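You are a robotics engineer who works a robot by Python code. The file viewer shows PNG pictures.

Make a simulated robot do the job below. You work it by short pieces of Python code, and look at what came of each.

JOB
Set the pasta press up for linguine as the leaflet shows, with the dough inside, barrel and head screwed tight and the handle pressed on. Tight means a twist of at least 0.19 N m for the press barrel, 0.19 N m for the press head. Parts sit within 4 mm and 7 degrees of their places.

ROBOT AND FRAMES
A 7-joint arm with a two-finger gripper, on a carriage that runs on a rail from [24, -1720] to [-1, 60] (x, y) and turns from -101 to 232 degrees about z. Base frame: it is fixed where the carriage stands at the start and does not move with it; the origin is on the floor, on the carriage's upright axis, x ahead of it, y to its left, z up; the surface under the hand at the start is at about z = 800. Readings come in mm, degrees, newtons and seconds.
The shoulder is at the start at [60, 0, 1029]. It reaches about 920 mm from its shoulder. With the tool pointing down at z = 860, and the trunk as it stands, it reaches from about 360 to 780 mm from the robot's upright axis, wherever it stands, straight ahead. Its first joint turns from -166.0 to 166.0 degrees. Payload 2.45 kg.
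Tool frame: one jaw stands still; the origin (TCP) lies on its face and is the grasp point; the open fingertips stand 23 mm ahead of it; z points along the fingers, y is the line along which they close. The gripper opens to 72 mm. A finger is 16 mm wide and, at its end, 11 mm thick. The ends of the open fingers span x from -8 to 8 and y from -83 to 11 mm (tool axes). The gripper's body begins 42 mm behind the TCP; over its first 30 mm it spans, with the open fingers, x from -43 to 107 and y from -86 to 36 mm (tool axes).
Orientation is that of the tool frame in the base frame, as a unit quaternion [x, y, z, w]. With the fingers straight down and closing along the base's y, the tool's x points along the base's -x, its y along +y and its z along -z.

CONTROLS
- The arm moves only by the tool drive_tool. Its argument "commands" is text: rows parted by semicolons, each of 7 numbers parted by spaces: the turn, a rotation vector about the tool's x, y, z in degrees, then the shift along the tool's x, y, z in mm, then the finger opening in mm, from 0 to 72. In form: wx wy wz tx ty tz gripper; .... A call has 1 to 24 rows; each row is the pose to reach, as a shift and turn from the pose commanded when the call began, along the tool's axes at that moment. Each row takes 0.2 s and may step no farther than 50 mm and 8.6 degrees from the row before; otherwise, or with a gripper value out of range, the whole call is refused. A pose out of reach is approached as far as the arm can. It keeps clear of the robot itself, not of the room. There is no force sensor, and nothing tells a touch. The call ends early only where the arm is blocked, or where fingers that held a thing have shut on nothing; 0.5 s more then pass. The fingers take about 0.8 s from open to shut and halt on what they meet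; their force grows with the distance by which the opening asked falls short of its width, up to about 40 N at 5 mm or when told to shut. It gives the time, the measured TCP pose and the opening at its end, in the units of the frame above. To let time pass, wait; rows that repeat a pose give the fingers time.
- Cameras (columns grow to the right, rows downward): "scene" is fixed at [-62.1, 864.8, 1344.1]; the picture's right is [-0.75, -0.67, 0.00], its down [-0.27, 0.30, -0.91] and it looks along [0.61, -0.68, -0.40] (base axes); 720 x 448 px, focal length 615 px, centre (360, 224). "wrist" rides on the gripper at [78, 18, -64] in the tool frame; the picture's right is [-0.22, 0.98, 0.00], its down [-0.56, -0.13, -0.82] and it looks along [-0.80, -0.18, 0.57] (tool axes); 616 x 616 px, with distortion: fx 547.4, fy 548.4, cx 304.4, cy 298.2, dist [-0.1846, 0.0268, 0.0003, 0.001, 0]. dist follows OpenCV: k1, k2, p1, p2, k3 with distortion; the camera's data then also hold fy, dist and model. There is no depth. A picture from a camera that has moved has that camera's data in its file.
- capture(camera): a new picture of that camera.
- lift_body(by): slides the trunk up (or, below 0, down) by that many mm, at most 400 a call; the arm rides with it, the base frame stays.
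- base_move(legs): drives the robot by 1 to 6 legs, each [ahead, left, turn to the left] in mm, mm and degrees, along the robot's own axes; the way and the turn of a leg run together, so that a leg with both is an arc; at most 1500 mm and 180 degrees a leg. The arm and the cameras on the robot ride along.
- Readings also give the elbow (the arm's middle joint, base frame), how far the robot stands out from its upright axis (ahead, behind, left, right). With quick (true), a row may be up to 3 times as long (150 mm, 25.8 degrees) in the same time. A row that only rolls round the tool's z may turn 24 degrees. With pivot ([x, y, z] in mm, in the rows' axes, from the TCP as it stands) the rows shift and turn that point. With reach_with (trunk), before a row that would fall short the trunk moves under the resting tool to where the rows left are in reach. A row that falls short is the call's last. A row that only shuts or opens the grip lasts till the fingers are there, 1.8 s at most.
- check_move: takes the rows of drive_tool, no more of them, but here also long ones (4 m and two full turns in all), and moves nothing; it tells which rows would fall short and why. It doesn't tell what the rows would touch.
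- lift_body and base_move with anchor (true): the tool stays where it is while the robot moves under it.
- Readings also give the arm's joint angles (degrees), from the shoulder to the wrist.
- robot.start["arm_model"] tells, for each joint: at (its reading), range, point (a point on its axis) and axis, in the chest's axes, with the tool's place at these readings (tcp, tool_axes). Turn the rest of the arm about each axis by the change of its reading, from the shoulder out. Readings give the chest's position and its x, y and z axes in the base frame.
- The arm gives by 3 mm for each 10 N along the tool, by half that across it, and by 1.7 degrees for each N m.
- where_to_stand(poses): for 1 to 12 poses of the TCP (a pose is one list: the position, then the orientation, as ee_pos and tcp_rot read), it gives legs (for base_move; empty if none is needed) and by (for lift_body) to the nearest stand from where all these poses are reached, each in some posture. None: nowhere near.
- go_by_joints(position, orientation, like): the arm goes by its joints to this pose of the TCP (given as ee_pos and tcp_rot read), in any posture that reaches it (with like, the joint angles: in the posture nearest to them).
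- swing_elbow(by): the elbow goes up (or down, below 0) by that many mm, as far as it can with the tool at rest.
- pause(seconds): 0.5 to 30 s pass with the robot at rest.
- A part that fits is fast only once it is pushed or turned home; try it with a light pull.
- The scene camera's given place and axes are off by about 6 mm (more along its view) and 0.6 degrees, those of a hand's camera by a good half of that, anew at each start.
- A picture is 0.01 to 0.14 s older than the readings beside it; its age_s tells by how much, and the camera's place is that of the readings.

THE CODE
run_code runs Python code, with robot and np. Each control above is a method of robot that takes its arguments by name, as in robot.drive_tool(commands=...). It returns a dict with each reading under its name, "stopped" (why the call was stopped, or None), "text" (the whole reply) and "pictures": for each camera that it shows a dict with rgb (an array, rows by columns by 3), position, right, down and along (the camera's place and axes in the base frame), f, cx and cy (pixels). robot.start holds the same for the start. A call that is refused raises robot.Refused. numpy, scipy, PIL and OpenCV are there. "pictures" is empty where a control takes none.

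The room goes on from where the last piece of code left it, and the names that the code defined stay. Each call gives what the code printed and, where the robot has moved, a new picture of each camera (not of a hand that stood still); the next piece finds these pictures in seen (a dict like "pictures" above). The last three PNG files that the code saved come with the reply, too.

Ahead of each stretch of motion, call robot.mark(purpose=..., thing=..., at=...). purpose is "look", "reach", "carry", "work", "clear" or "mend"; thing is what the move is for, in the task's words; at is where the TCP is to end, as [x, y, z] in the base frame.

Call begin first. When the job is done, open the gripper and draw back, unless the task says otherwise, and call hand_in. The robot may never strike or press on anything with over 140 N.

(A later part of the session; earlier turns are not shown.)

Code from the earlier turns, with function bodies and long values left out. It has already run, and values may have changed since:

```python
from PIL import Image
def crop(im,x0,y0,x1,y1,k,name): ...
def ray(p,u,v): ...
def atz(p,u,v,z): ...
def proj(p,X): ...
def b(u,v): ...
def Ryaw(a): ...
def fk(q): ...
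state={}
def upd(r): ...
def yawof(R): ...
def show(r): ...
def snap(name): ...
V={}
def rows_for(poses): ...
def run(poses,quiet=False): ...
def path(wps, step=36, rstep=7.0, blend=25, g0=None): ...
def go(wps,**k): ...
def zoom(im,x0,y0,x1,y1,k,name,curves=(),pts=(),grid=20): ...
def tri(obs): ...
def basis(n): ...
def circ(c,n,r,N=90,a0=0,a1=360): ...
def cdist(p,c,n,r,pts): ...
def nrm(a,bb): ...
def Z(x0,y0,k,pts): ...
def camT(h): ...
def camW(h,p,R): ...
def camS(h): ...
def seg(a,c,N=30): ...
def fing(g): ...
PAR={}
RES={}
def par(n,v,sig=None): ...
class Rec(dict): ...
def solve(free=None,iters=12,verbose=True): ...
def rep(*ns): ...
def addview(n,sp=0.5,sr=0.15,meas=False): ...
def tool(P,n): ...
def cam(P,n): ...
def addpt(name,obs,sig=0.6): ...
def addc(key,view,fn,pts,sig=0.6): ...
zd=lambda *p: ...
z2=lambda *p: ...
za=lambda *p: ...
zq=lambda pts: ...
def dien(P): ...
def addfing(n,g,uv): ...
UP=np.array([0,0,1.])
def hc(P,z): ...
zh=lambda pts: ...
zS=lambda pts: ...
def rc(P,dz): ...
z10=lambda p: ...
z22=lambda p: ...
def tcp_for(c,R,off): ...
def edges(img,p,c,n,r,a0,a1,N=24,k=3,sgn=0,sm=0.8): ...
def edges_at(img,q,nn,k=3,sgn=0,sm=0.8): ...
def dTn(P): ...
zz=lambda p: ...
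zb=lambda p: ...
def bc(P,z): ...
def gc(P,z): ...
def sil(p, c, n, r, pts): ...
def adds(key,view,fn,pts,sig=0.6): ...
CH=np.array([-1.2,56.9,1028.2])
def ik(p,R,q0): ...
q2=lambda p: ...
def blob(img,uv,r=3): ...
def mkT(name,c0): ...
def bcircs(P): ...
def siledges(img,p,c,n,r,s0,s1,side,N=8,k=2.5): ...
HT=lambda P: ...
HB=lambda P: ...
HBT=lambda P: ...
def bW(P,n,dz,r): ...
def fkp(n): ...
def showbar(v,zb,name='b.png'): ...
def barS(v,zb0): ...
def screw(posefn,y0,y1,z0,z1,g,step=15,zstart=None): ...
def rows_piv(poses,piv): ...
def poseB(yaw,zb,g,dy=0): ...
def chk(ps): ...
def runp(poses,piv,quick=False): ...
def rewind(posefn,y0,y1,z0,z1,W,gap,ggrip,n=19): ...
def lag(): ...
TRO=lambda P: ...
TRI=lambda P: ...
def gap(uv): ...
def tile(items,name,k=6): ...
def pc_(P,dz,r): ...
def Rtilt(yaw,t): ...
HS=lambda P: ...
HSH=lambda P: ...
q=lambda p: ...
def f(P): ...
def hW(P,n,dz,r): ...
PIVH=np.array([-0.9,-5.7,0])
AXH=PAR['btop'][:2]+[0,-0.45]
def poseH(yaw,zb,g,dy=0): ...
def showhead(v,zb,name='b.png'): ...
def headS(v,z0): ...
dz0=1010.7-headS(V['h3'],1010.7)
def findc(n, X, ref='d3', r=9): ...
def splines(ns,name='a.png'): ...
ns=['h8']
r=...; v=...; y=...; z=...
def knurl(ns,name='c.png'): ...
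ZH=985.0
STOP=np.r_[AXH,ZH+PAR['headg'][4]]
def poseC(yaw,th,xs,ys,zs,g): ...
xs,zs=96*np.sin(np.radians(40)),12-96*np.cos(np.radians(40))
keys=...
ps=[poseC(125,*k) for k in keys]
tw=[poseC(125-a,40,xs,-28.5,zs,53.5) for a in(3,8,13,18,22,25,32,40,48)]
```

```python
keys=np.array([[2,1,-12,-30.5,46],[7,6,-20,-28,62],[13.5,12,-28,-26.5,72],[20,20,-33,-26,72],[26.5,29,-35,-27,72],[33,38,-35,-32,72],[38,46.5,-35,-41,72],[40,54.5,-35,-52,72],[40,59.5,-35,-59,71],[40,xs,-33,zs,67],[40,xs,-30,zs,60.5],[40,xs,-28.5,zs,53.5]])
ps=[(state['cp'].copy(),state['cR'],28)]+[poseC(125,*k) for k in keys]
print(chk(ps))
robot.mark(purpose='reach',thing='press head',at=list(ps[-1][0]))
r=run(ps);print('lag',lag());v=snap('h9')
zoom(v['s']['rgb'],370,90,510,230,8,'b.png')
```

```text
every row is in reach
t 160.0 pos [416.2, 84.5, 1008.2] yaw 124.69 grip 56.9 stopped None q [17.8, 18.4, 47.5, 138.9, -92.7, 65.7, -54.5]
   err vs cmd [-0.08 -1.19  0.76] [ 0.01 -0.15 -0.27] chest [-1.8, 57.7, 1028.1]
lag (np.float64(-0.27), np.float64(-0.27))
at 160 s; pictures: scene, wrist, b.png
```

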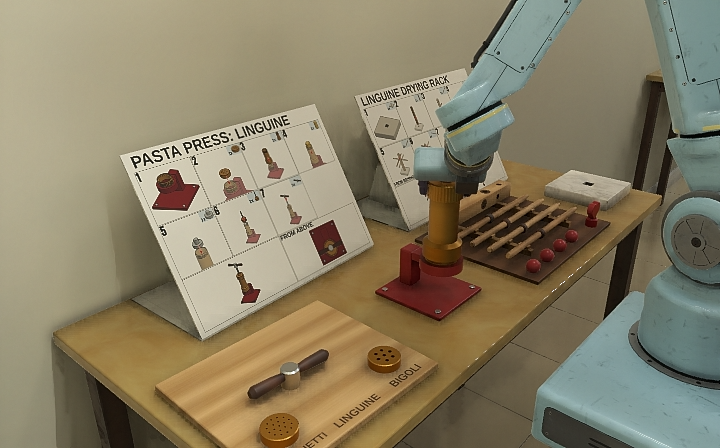

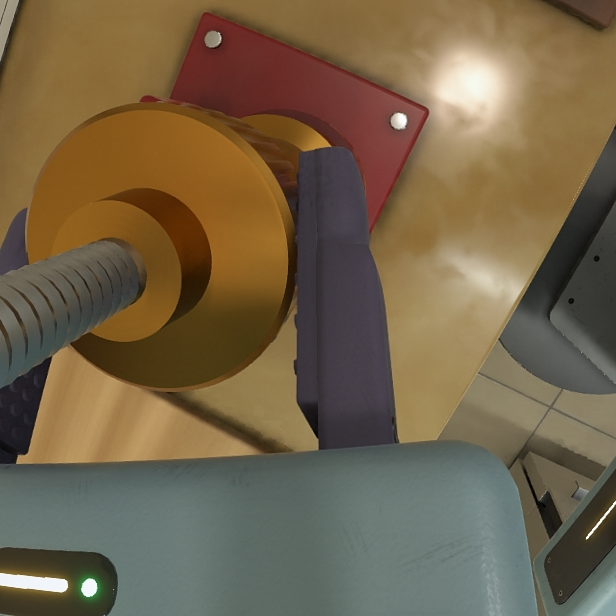

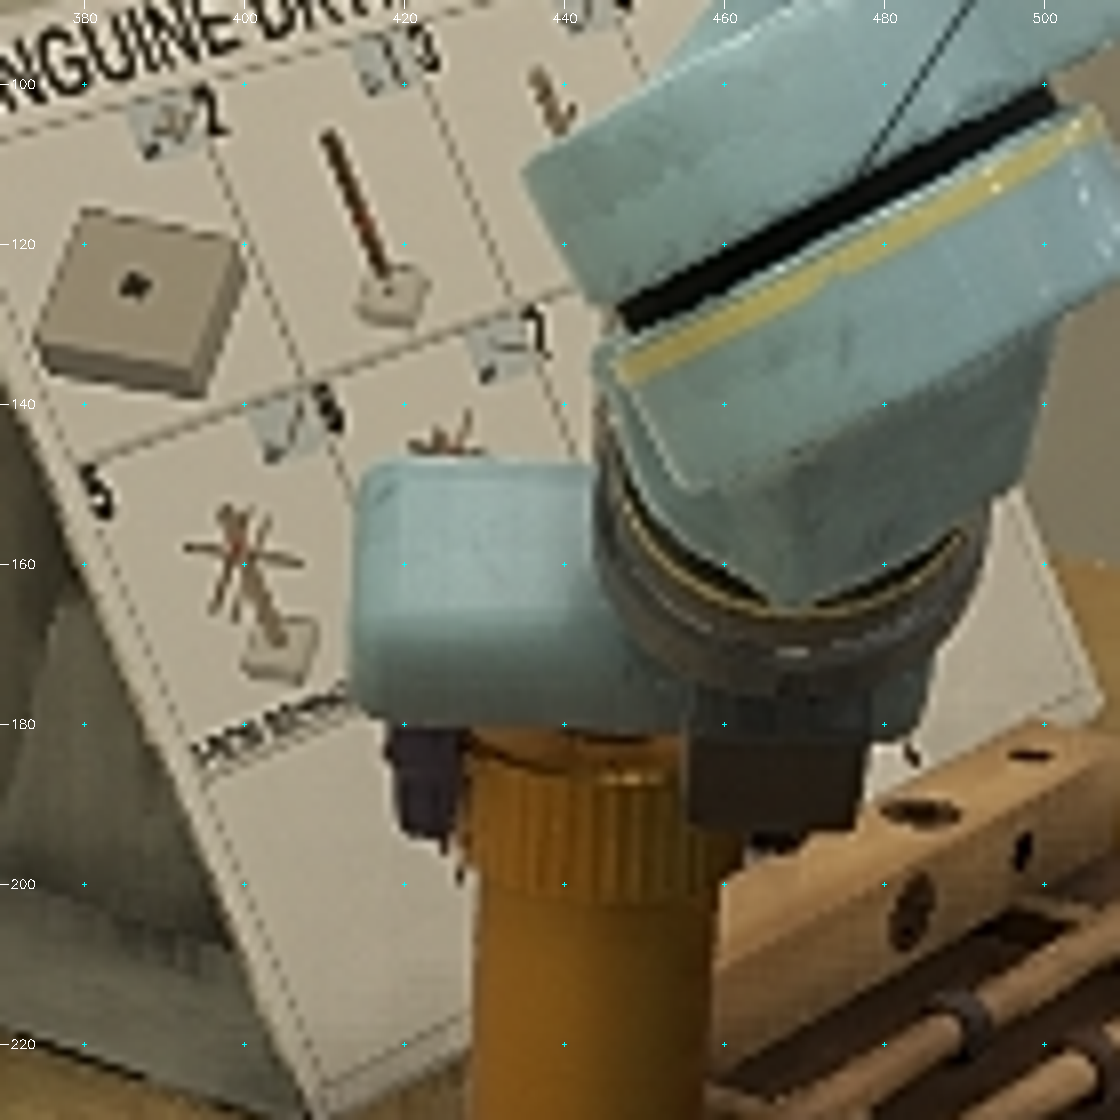

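```python
tw=[poseC(125-a,40,xs,-28.5,zs,53.5) for a in(2.5,7,12,17,21.5,24)]
robot.mark(purpose='work',thing='press head',at=list(tw[-1][0]))
r=run(tw);print('lag',lag());v=snap('h10')
A=np.vstack([V[n_]['w']['rgb'][80:230,120:340] for n_ in('h9','h10')]);Image.fromarray(A).resize((A.shape[1]*4,A.shape[0]*4),Image.BICUBIC).save('a.png')
A=np.hstack([V[n_]['s']['rgb'][170:280,410:480] for n_ in('h9','h10')]);Image.fromarray(A).resize((A.shape[1]*9,A.shape[0]*9),Image.BICUBIC).save('b.png')
```

```text
t 161.5 pos [415.1, 98.1, 1007.3] yaw 102.26 grip 56.9 stopped None q [11.6, 23.6, 44.5, 130.3, -82.5, 80.8, -51.0]
   err vs cmd [ 0.49  0.25 -0.14] [0.08 0.14 1.22] chest [-1.9, 57.8, 1028.1]
lag (np.float64(1.22), np.float64(1.21))
at 161 s; pictures: scene, wrist, a.png, b.png
```

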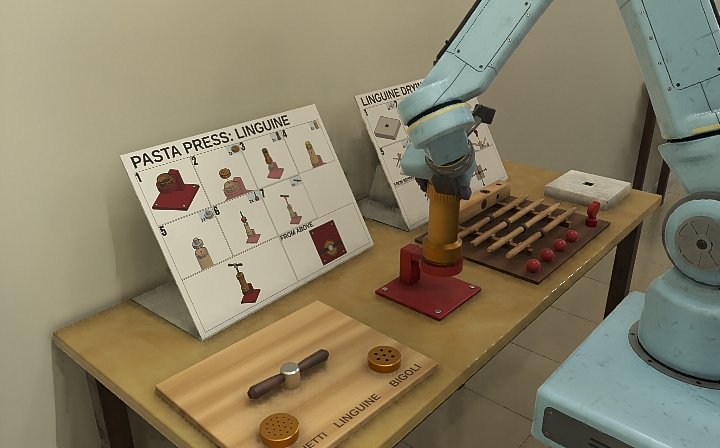

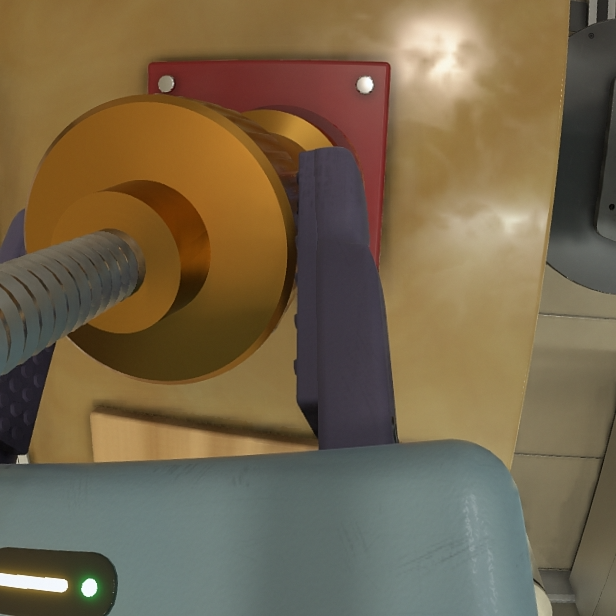

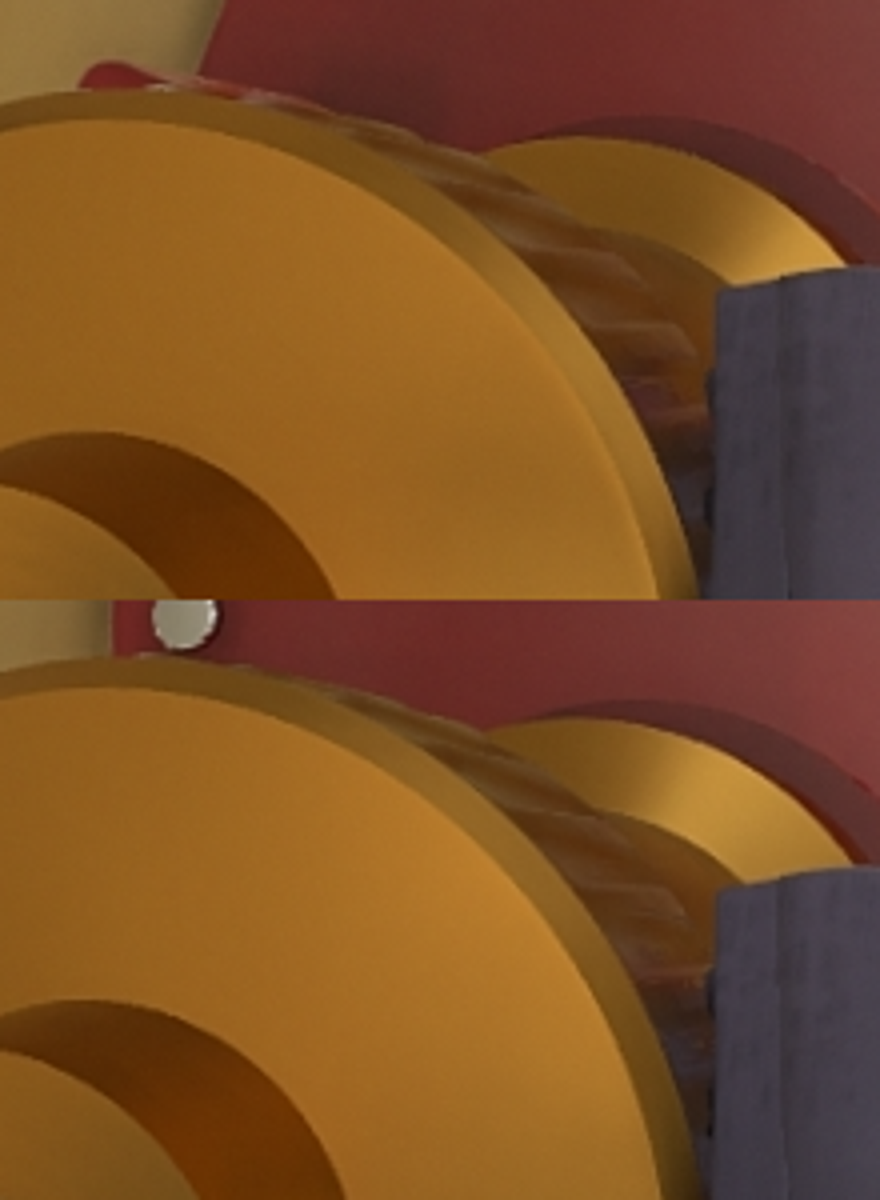

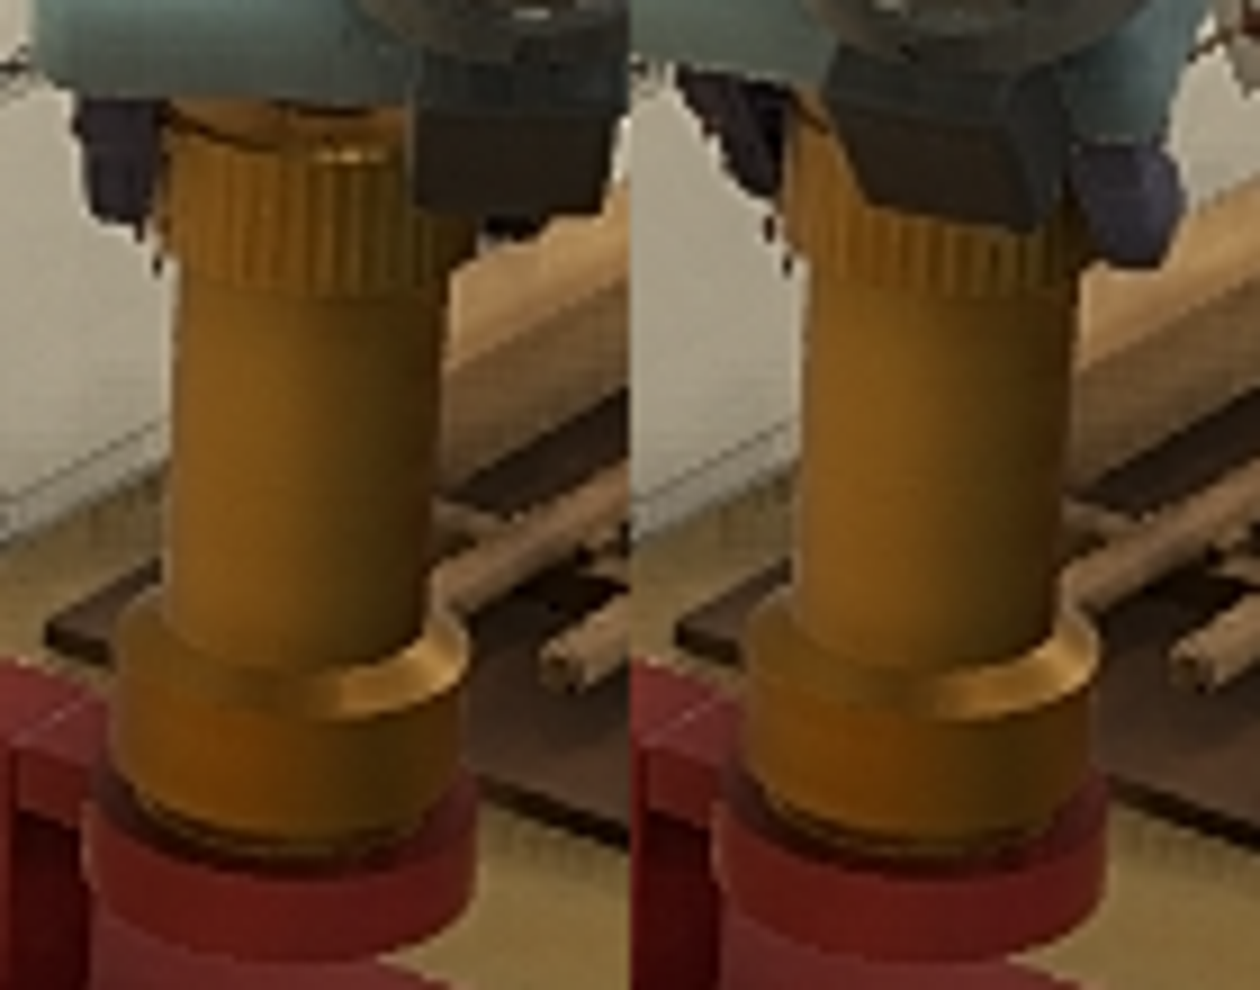

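```python
addview('h8_125')
tile([(V['b2']['w']['rgb'],436,0,180,180,[]),(V['g3']['w']['rgb'],526,130,90,90,[]),(V['h8_125']['w']['rgb'],100,222,100,100,[]),(V['h10']['s']['rgb'],243,330,90,90,[])],'a.png')
```

```text
at 161 s; pictures: a.png
```

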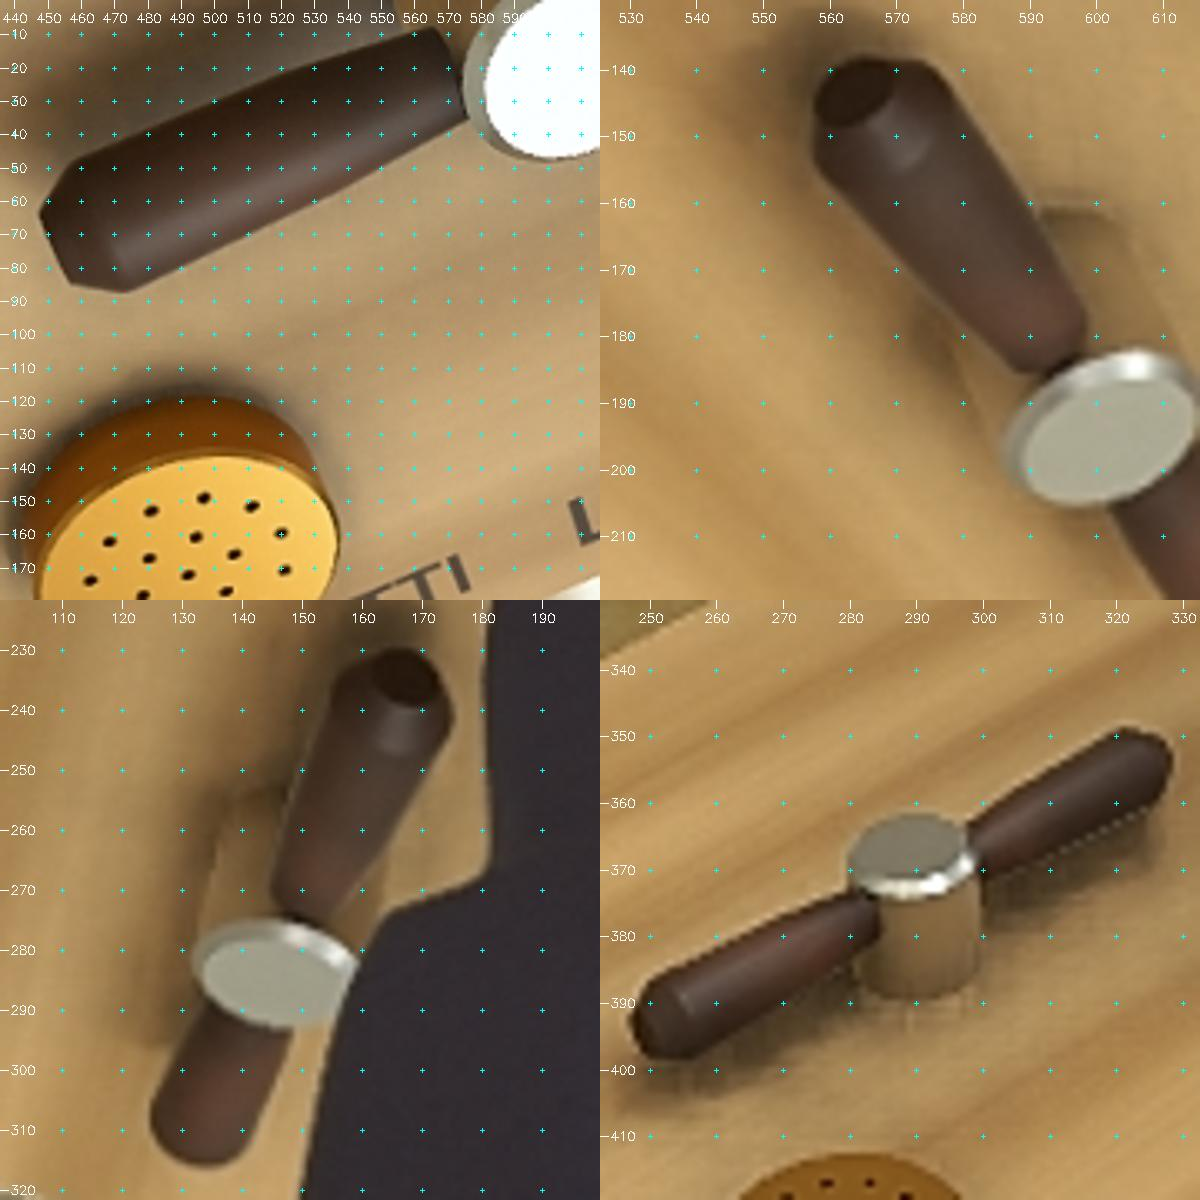

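```python
qa=lambda p:Z(436,0,600/180,p);qb=lambda p:Z(526,130,600/90,np.array(p)-[600,0]);qc=lambda p:Z(100,222,6,np.array(p)-[0,600]);qd=lambda p:Z(243,330,600/90,np.array(p)-[600,600])
addpt('hub',dict(g3=qb((1108,440)),h8_125=qc((279,985)),S=qd((908,848))))
addpt('endA',dict(g3=qb((854,94)),h8_125=qc((405,679))))
par('hubg',[12.5,11,0,65,9],[1.5,1.5,5,10,4]) # R, top r, bar yaw, half length, bar below top
def bar(P,s): a=np.radians(P['hubg'][2]);return P['p_hub']+[-np.sin(a)*s,np.cos(a)*s,-P['hubg'][4]]
RES['endA']=lambda P:(bar(P,-P['hubg'][3])-P['p_endA'])/0.1
def mid(view,pairs_):
    pairs_=np.array(pairs_)
    def f(P):
        e=sil(cam(P,view),bar(P,0),bar(P,1)-bar(P,0),0,pairs_);return (e[0::2]-e[1::2])/1.5
    RES['barmid@'+view]=f
mid('b2',qa([(120,141),(172,272),(280,77),(335,192)]))
mid('S',qd([(690,966),(725,1037),(790,917),(818,975),(1070,754),(1105,820)]))
HUBT=lambda P:(P['p_hub'],UP,P['hubg'][1])
addc('hubt','g3',HUBT,qb([(1023,462),(1060,403),(1130,378),(1185,398),(1185,452),(1130,495),(1065,503)]))
addc('hubt','b2',HUBT,qa([(520,22),(487,80),(495,130),(545,157),(590,151)]))
adds('hubs','S',lambda P:(P['p_hub'],UP,P['hubg'][0]),qd([(856,960),(980,930),(979,900)]))
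solve();rep('p_hub','hubg');print(PAR['table']+PAR['board'],np.degrees(np.arctan2(*(PAR['p_screwB']-PAR['p_screwF1'])[1::-1])))
hy=90+PAR['hubg'][2];RK=Ryaw(hy)
pa=tcp_for(PAR['p_hub'],RK,[0,-21,42]);pg=tcp_for(PAR['p_hub'],RK,[0,-12.5,2])
p1,R1,_=poseC(101,40,xs,-35,zs,72);back=np.array([np.cos(np.radians(101)),np.sin(np.radians(101)),0])
ps1=[poseC(101,40,xs,-28.5,zs,64),poseC(101,40,xs,-33,zs,70),(p1+back*8+[0,0,3],R1,72),(p1+back*28+[0,0,7],R1,72),(p1+back*58+[0,0,8],R1,72)]
robot.mark(purpose='clear',thing='press head',at=list(ps1[-1][0]))
r=run(ps1);print(lag());v=snap('h11')
ps=path([(state['cp']+back*70+[10,0,0],Rtilt(99,29),66),(pa+[-3,-35,50],Rtilt(hy+1,3),46),(pa,RK,42)],step=34,rstep=6.5,blend=30)
print(chk(ps))
for p,R,g in ps:
    A=R.inv().apply(STOP-np.outer(np.linspace(0,220,111),UP)-p);rr=np.where(np.arange(111)*2<69,6,32)
    d=np.linalg.norm(np.maximum(np.abs(A-[81,18,-66])-[26,20,24],0),axis=1)-rr;print(np.round(p),round(d.min()),end=' | ')
```

```text
it 4 {'p_l5@S': 1.5, 'headside@d1': 1.1, 'headbot@d1': 1.5, 'rb@s2': 1.0, 'p_screwF1@d1': 1.1, 'dieTbot@T': 1.1, 'ro@d3': 1.4, 'si@d3': 1.2, 'bro@b2': 1.9, 'bri@b2': 1.7, 'p_spindle@g3': 1.2, 'pdt@d2': 1.1, 'tri@g4': 1.0, 'tro@g5': 1.7, 'pst@p1': 1.0, 'pTsb@T': 1.2, 'hTtop@T': 1.1}
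p_hub [451.82 429.66 839.1 ] +- [0.33 0.35 0.52]
hubg [12.62 10.9  -4.73 63.91  9.95] +- [0.46 0.16 0.32 0.78 0.51]
[811.06] 0.6528797807942813
t 163.2 pos [396.0, 155.9, 1014.1] yaw 101.04 grip 71.6 stopped None q [4.7, 25.5, 47.9, 127.3, -79.7, 88.6, -48.8]
   err vs cmd [-1.16  2.35 -1.34] [0.14 0.06 0.03] chest [-1.8, 58.5, 1029.6]
(np.float64(0.03), np.float64(0.08))
every row is in reach
[ 396.  171. 1015.] 37 | [ 395.  204. 1015.] 50 | [ 397.  235. 1008.] 67 | [402. 264. 995.] 74 | [408. 293. 981.] 85 | [413. 322. 967.] 104 | [419. 351. 953.] 127 | [424. 379. 939.] 151 | [428. 404. 919.] 172 | [430. 423. 893.] 190 | [431. 431. 881.] 198 |
at 163 s; pictures: scene, wrist
```

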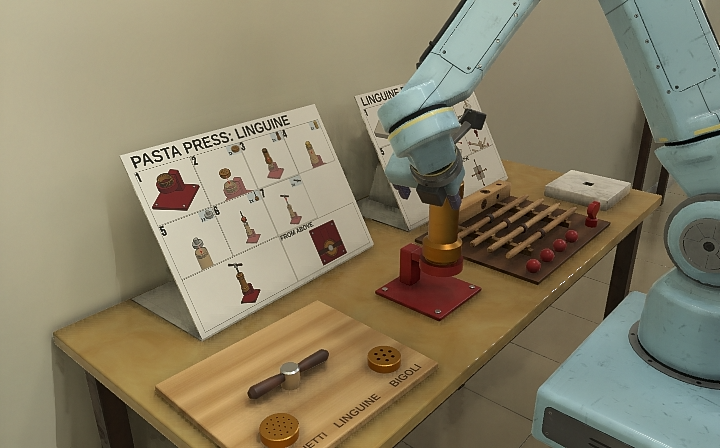

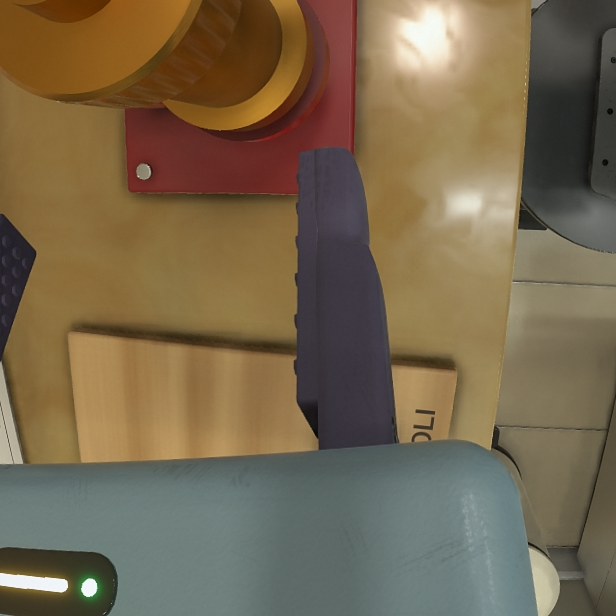

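```python
robot.mark(purpose='reach',thing='handle',at=list(pg))
run(ps);v=snap('k1');addview('k1',0.7,0.18);c1=cam(PAR,'k1')
zoom(v['w']['rgb'],100,0,380,300,4.4,'a.png',curves=[proj(c1,circ(*HUBT(PAR),40)),proj(c1,[bar(PAR,s_) for s_ in np.linspace(-64,64,33)])])
```

```text
t 165.9 pos [428.8, 431.9, 880.5] yaw 85.38 grip 42.4 stopped None q [-12.3, 55.2, 52.1, 101.0, -71.3, 61.8, -13.3]
   err vs cmd [-2.09  0.51 -0.6 ] [-0.01 -0.16  0.11] chest [-1.8, 58.7, 1029.2]
at 166 s; pictures: scene, wrist, a.png
```

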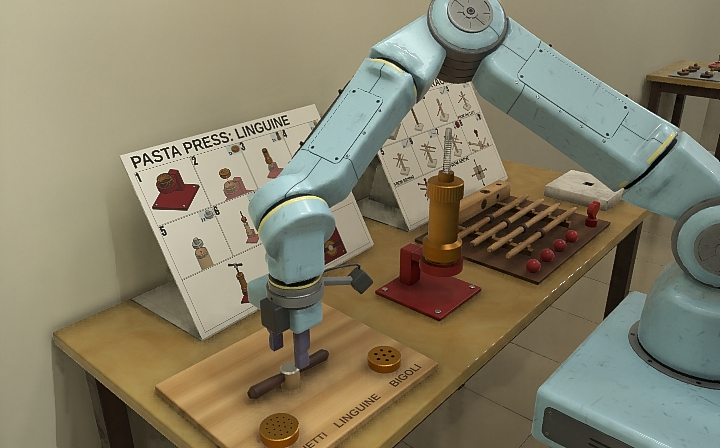

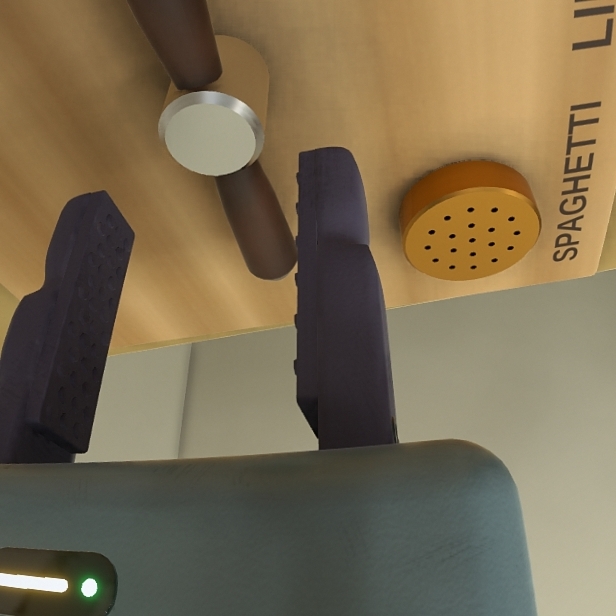

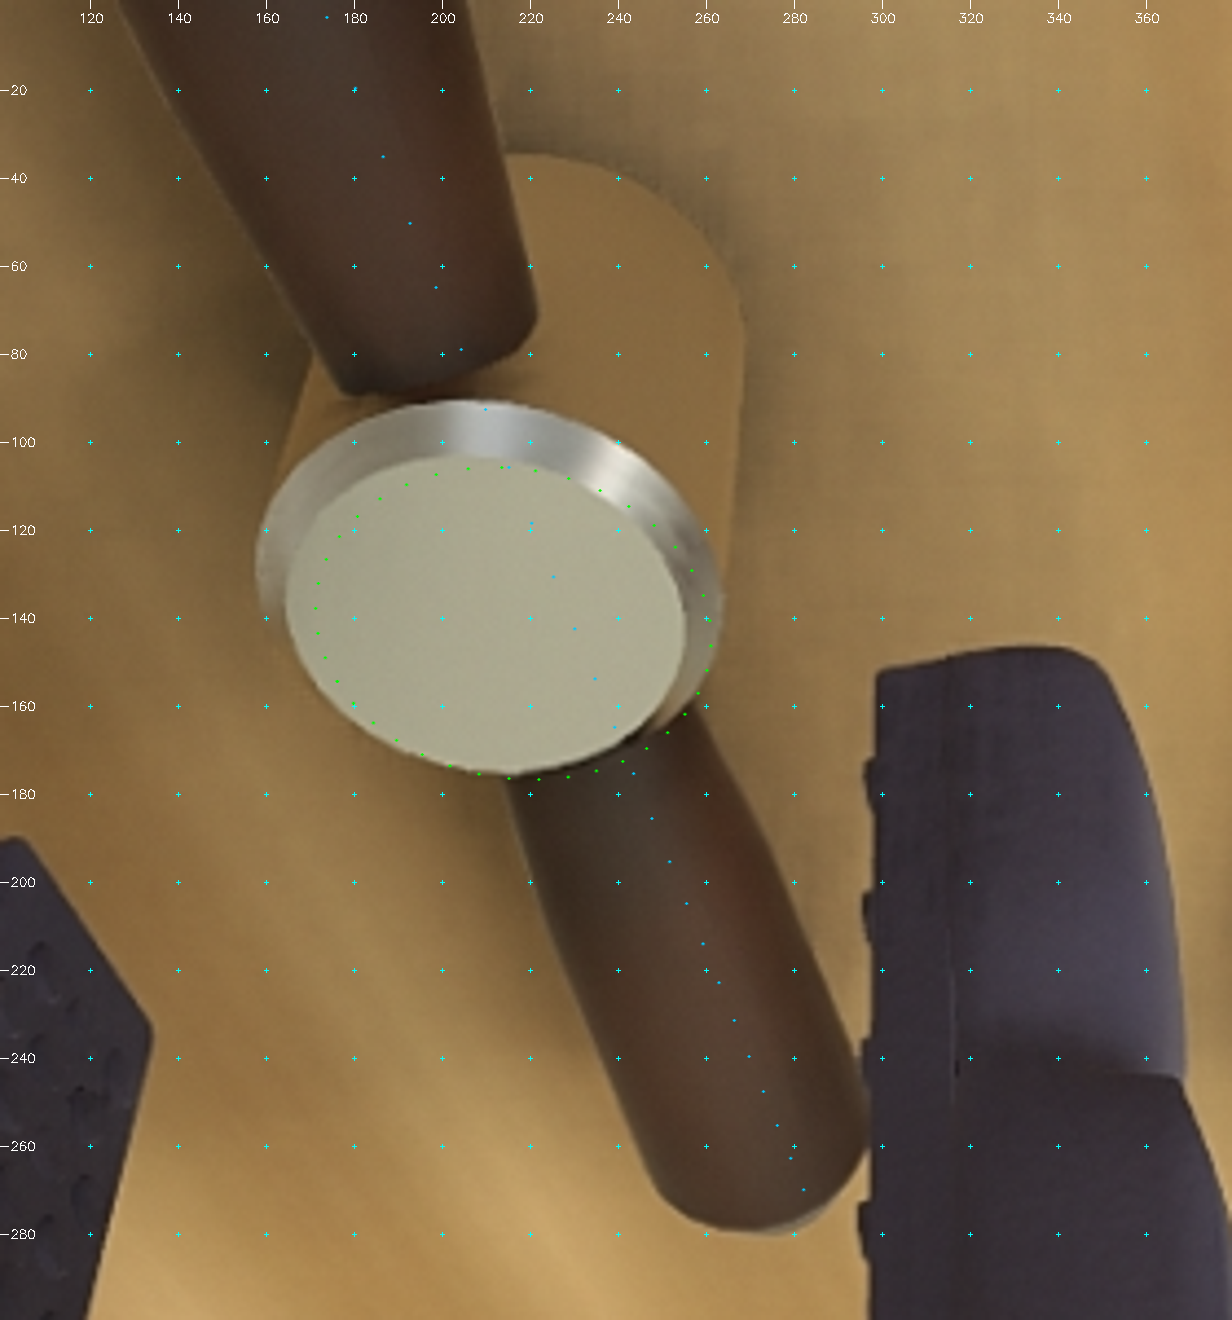

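```python
addview('k1',1.0,0.18);q=lambda p:Z(100,0,4.4,p)
par('hch',[2],0.4);HUBS=lambda P:(P['p_hub']-[0,0,P['hch'][0]],UP,P['hubg'][0])
addc('hubt','k1',HUBT,q([(286,595),(312,520),(380,473),(470,457),(570,477),(650,537),(686,630),(660,710),(595,758),(510,773),(410,753),(330,695)]))
addc('hubsd','k1',HUBS,q([(255,565),(285,482),(360,424),(470,400),(580,424),(670,490),(722,600),(712,670)]))
addc('hubb','k1',lambda P:(np.r_[P['p_hub'][:2],P['table'][0]+P['board'][0]],UP,P['hubg'][0]),q([(520,153),(600,166),(670,202),(720,255)]),1.0)
mid('k1',q([(170,100),(481,60),(280,292),(522,240),(532,890),(752,820),(615,1095),(838,1020)]))
addpt('sp0',dict(k1=blob(v['w']['rgb'],(472,241),5)),0.5)
solve();rep('p_hub','hubg','v_k1','hch');HH=PAR['p_hub'][2]-PAR['table'][0]-PAR['board'][0];print(HH)
p,R=tool(PAR,'k1');rel=R.inv().apply(PAR['p_hub']-p);print(rel,p-state['cp'])
kt=state['cp']+RK.apply(rel);rk=PAR['hubg'][0];RK=Ryaw(90+PAR['hubg'][2])
pb=tcp_for(kt,RK,[0,-rk-4,-0.5]);pc=tcp_for(kt,RK,[0,-rk+0.2,-0.5])
robot.mark(purpose='reach',thing='handle',at=list(pc))
run(path([(pb,RK,35)],step=16)+[((pb+pc)/2,RK,30.5),(pc,RK,27),(pc,RK,18)])
v=snap('k2');addview('k2',1.0,0.18);c1=cam(PAR,'k2')
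zoom(v['w']['rgb'],100,80,380,400,4,'a.png',curves=[proj(c1,circ(*HUBT(PAR),40))])
```

```text
it 10 {'p_l5@S': 1.5, 'headside@d1': 1.1, 'headbot@d1': 1.5, 'rb@s2': 1.0, 'p_screwF1@d1': 1.2, 'dieTbot@T': 1.1, 'ro@d3': 1.4, 'si@d3': 1.2, 'bro@b2': 1.9, 'bri@b2': 1.7, 'p_spindle@g3': 1.2, 'pdt@d2': 1.1, 'tri@g4': 1.0, 'tro@g5': 1.7, 'pst@p1': 1.0, 'pTsb@T': 1.2, 'hTtop@T': 1.1}
p_hub [451.88 429.48 839.08] +- [0.31 0.31 0.44]
hubg [13.05 11.03 -4.85 64.09  9.71] +- [0.09 0.07 0.19 0.64 0.27]
v_k1 [-1.25  0.6   0.23 -0.02 -0.04  0.16] +- [0.37 0.45 0.5  0.16 0.16 0.14]
hch [1.88] +- [0.17]
28.062280823289747
[  0.84 -22.94  42.11] [-1.88  0.75  0.05]
t 168.0 pos [440.8, 430.5, 840.7] yaw 85.06 grip 25.1 stopped None q [-13.5, 59.3, 48.6, 99.5, -73.3, 58.3, -11.6]
   err vs cmd [-0.08  0.75  2.2 ] [-0.08 -0.08 -0.1 ] chest [-1.8, 58.6, 1029.2]
at 168 s; pictures: scene, wrist, a.png
```

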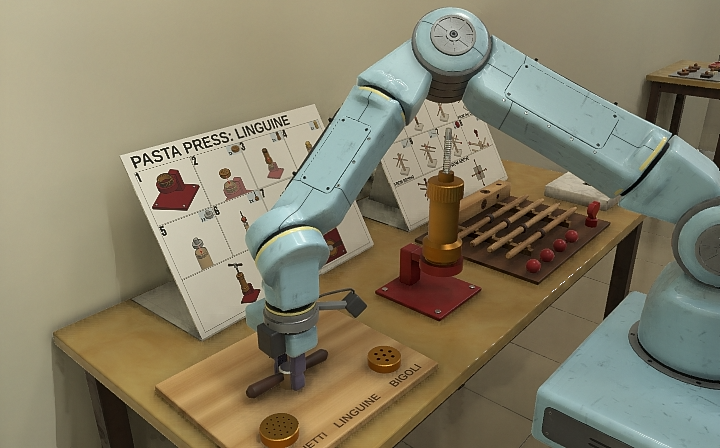

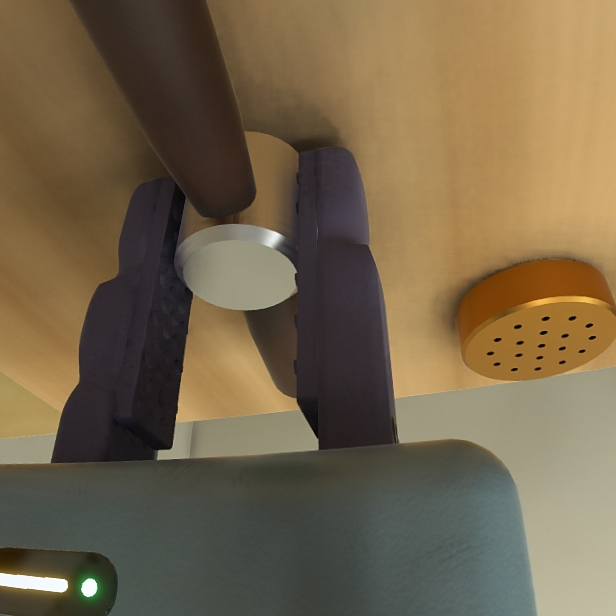

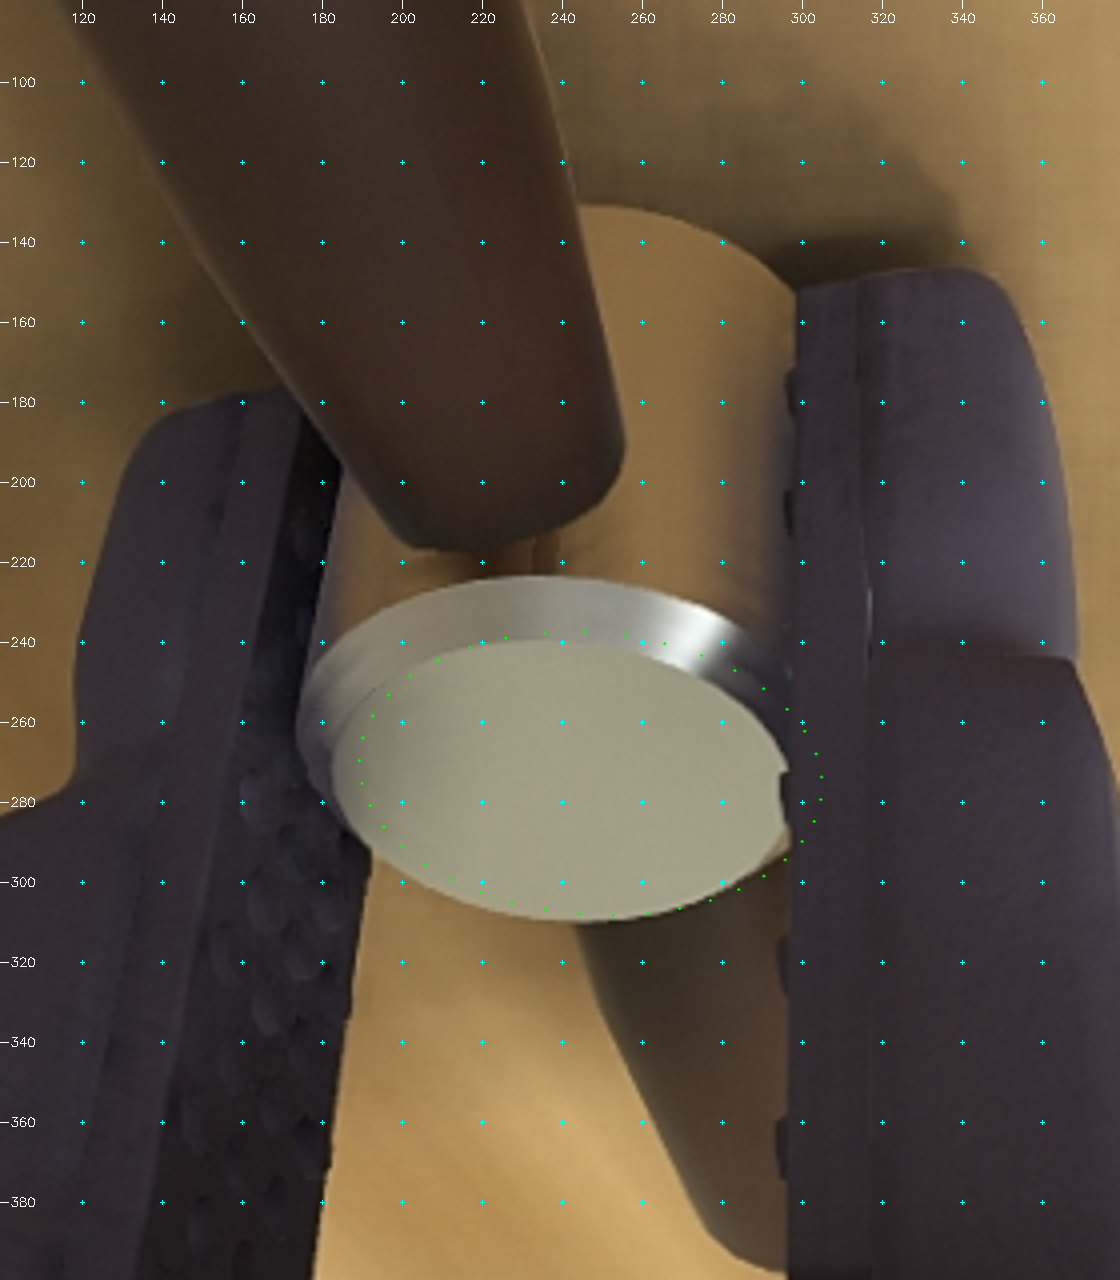

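```python
q=lambda p:Z(100,80,4,p)
kT=mkT('kT',[0,-13,0])
KT=dict(t=lambda P:kT(P,0,P['hubg'][1]),s=lambda P:kT(P,P['hch'][0],P['hubg'][0]),b=lambda P:kT(P,HH,P['hubg'][0]))
addc('kTt','T',KT['t'],q([(332,765),(365,700),(450,654),(550,639),(650,655),(740,703),(782,760),(760,872),(690,907),(580,921),(470,902),(380,850)]))
addc('kTs','T',KT['s'],q([(297,720),(330,645),(420,593),(540,575),(650,592),(740,635)]))
addc('kTb','T',KT['b'],q([(600,204),(670,215),(740,247),(785,282)]),1.0)
addpt('sp0',dict(k2=blob(v['w']['rgb'],(542,346),5)),0.5)
def f(P):
    p,R=tool(P,'k2');return np.r_[(R.inv().apply(P['p_hub']-p)-P['kT'])/[0.3,1.5,0.3],R.apply(nrm(*P['kTn']))[:2]/0.005]
RES['k_same']=f
solve();rep('kT','kTn','hubg','v_k2')
offK=kT(PAR,HH,0)[0];print(offK)
RF=Ryaw(90.6);STOP=np.r_[PAR['btop'][:2],984.8+PAR['headg'][4]]
ph=tcp_for(STOP+[0,0,18],RF,offK);p0=state['cp'].copy()
ps=path([(p0+[0,-6,70],RK,18),([433,235,ph[2]+8],RF,18),(ph+[0,25,6],RF,18),(ph,RF,18)],step=36,blend=45)
print(chk(ps));print([np.round(a[0]+a[1].apply(offK)-STOP) for a in ps])
robot.mark(purpose='carry',thing='handle',at=list(ph-[0,0,34.5]))
run(ps);v=snap('k3');addview('k3',1.0,0.2);c1=cam(PAR,'k3');ct=cam(PAR,'T');cs=cam(PAR,'S')
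par('stop',STOP);RES['stopax']=lambda P:(P['stop']-np.r_[P['btop'][:2],STOP[2]])/[0.5,0.5,0.7]
SC=dict(top=lambda P:(P['stop'],UP,4.2),sh=lambda P:(P['stop']-[0,0,P['spr'][2]],UP,P['spr'][0]),cap=lambda P:(P['stop']-[0,0,P['headg'][4]-P['headg'][1]],UP,P['hrim'][0]),boss=lambda P:(P['stop']-[0,0,P['headg'][4]-P['headg'][1]-P['headg'][3]],UP,P['headg'][2]))
zoom(v['w']['rgb'],160,0,380,320,4.2,'a.png',curves=[proj(ct,circ(*f(PAR),40)) for f in KT.values()])
zoom(v['w']['rgb'],200,0,360,150,8,'c.png',curves=[proj(c1,circ(*f(PAR),40)) for f in SC.values()])
p,R=tool(PAR,'k3')
zoom(v['s']['rgb'],410,85,495,165,13,'b.png',curves=[proj(cs,circ(*SC['top'](PAR),12)),proj(cs,p+R.apply(circ(*KT['b'](PAR),20)))])
```

```text
it 7 {'p_l5@S': 1.5, 'headside@d1': 1.1, 'headbot@d1': 1.5, 'rb@s2': 1.0, 'p_screwF1@d1': 1.1, 'dieTbot@T': 1.1, 'ro@d3': 1.4, 'si@d3': 1.2, 'bro@b2': 1.9, 'bri@b2': 1.7, 'p_spindle@g3': 1.2, 'pdt@d2': 1.1, 'tri@g4': 1.0, 'tro@g5': 1.7, 'pst@p1': 1.0, 'pTsb@T': 1.2, 'hTtop@T': 1.1, 'kTs@T': 1.2}
kT [ -0.71 -12.5    0.08] +- [0.36 0.21 0.42]
kTn [-0.23  0.42] +- [0.23 0.24]
hubg [13.05 11.02 -4.82 64.08  9.74] +- [0.08 0.05 0.19 0.64 0.27]
v_k2 [ 0.54 -0.19  0.05 -0.05 -0.1  -0.08] +- [0.41 0.49 0.39 0.15 0.16 0.17]
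[ -0.83 -12.3   28.14]
every row is in reach
[array([   9.,  332., -265.]), array([   9.,  328., -233.]), array([   9.,  316., -203.]), array([   8.,  295., -173.]), array([   7.,  274., -146.]), array([   6.,  253., -119.]), array([  5., 232., -92.]), array([  4., 211., -65.]), array([  3., 190., -38.]), array([  2., 169., -11.]), array([  2., 145.,  11.]), array([  1., 117.,  23.]), array([ 1., 84., 25.]), array([ 0., 42., 24.]), array([ 0., 14., 21.]), array([ 0.,  0., 18.])]
t 171.7 pos [433.4, 95.2, 1139.6] yaw 90.49 grip 25.1 stopped None q [64.1, 24.7, 90.7, 112.1, -50.4, 83.4, -78.3]
   err vs cmd [ 1.62 -0.02 -0.59] [-0.08 -0.08 -0.11] chest [-1.7, 58.8, 1029.3]
at 172 s; pictures: scene, wrist, a.png, c.png, b.png
```

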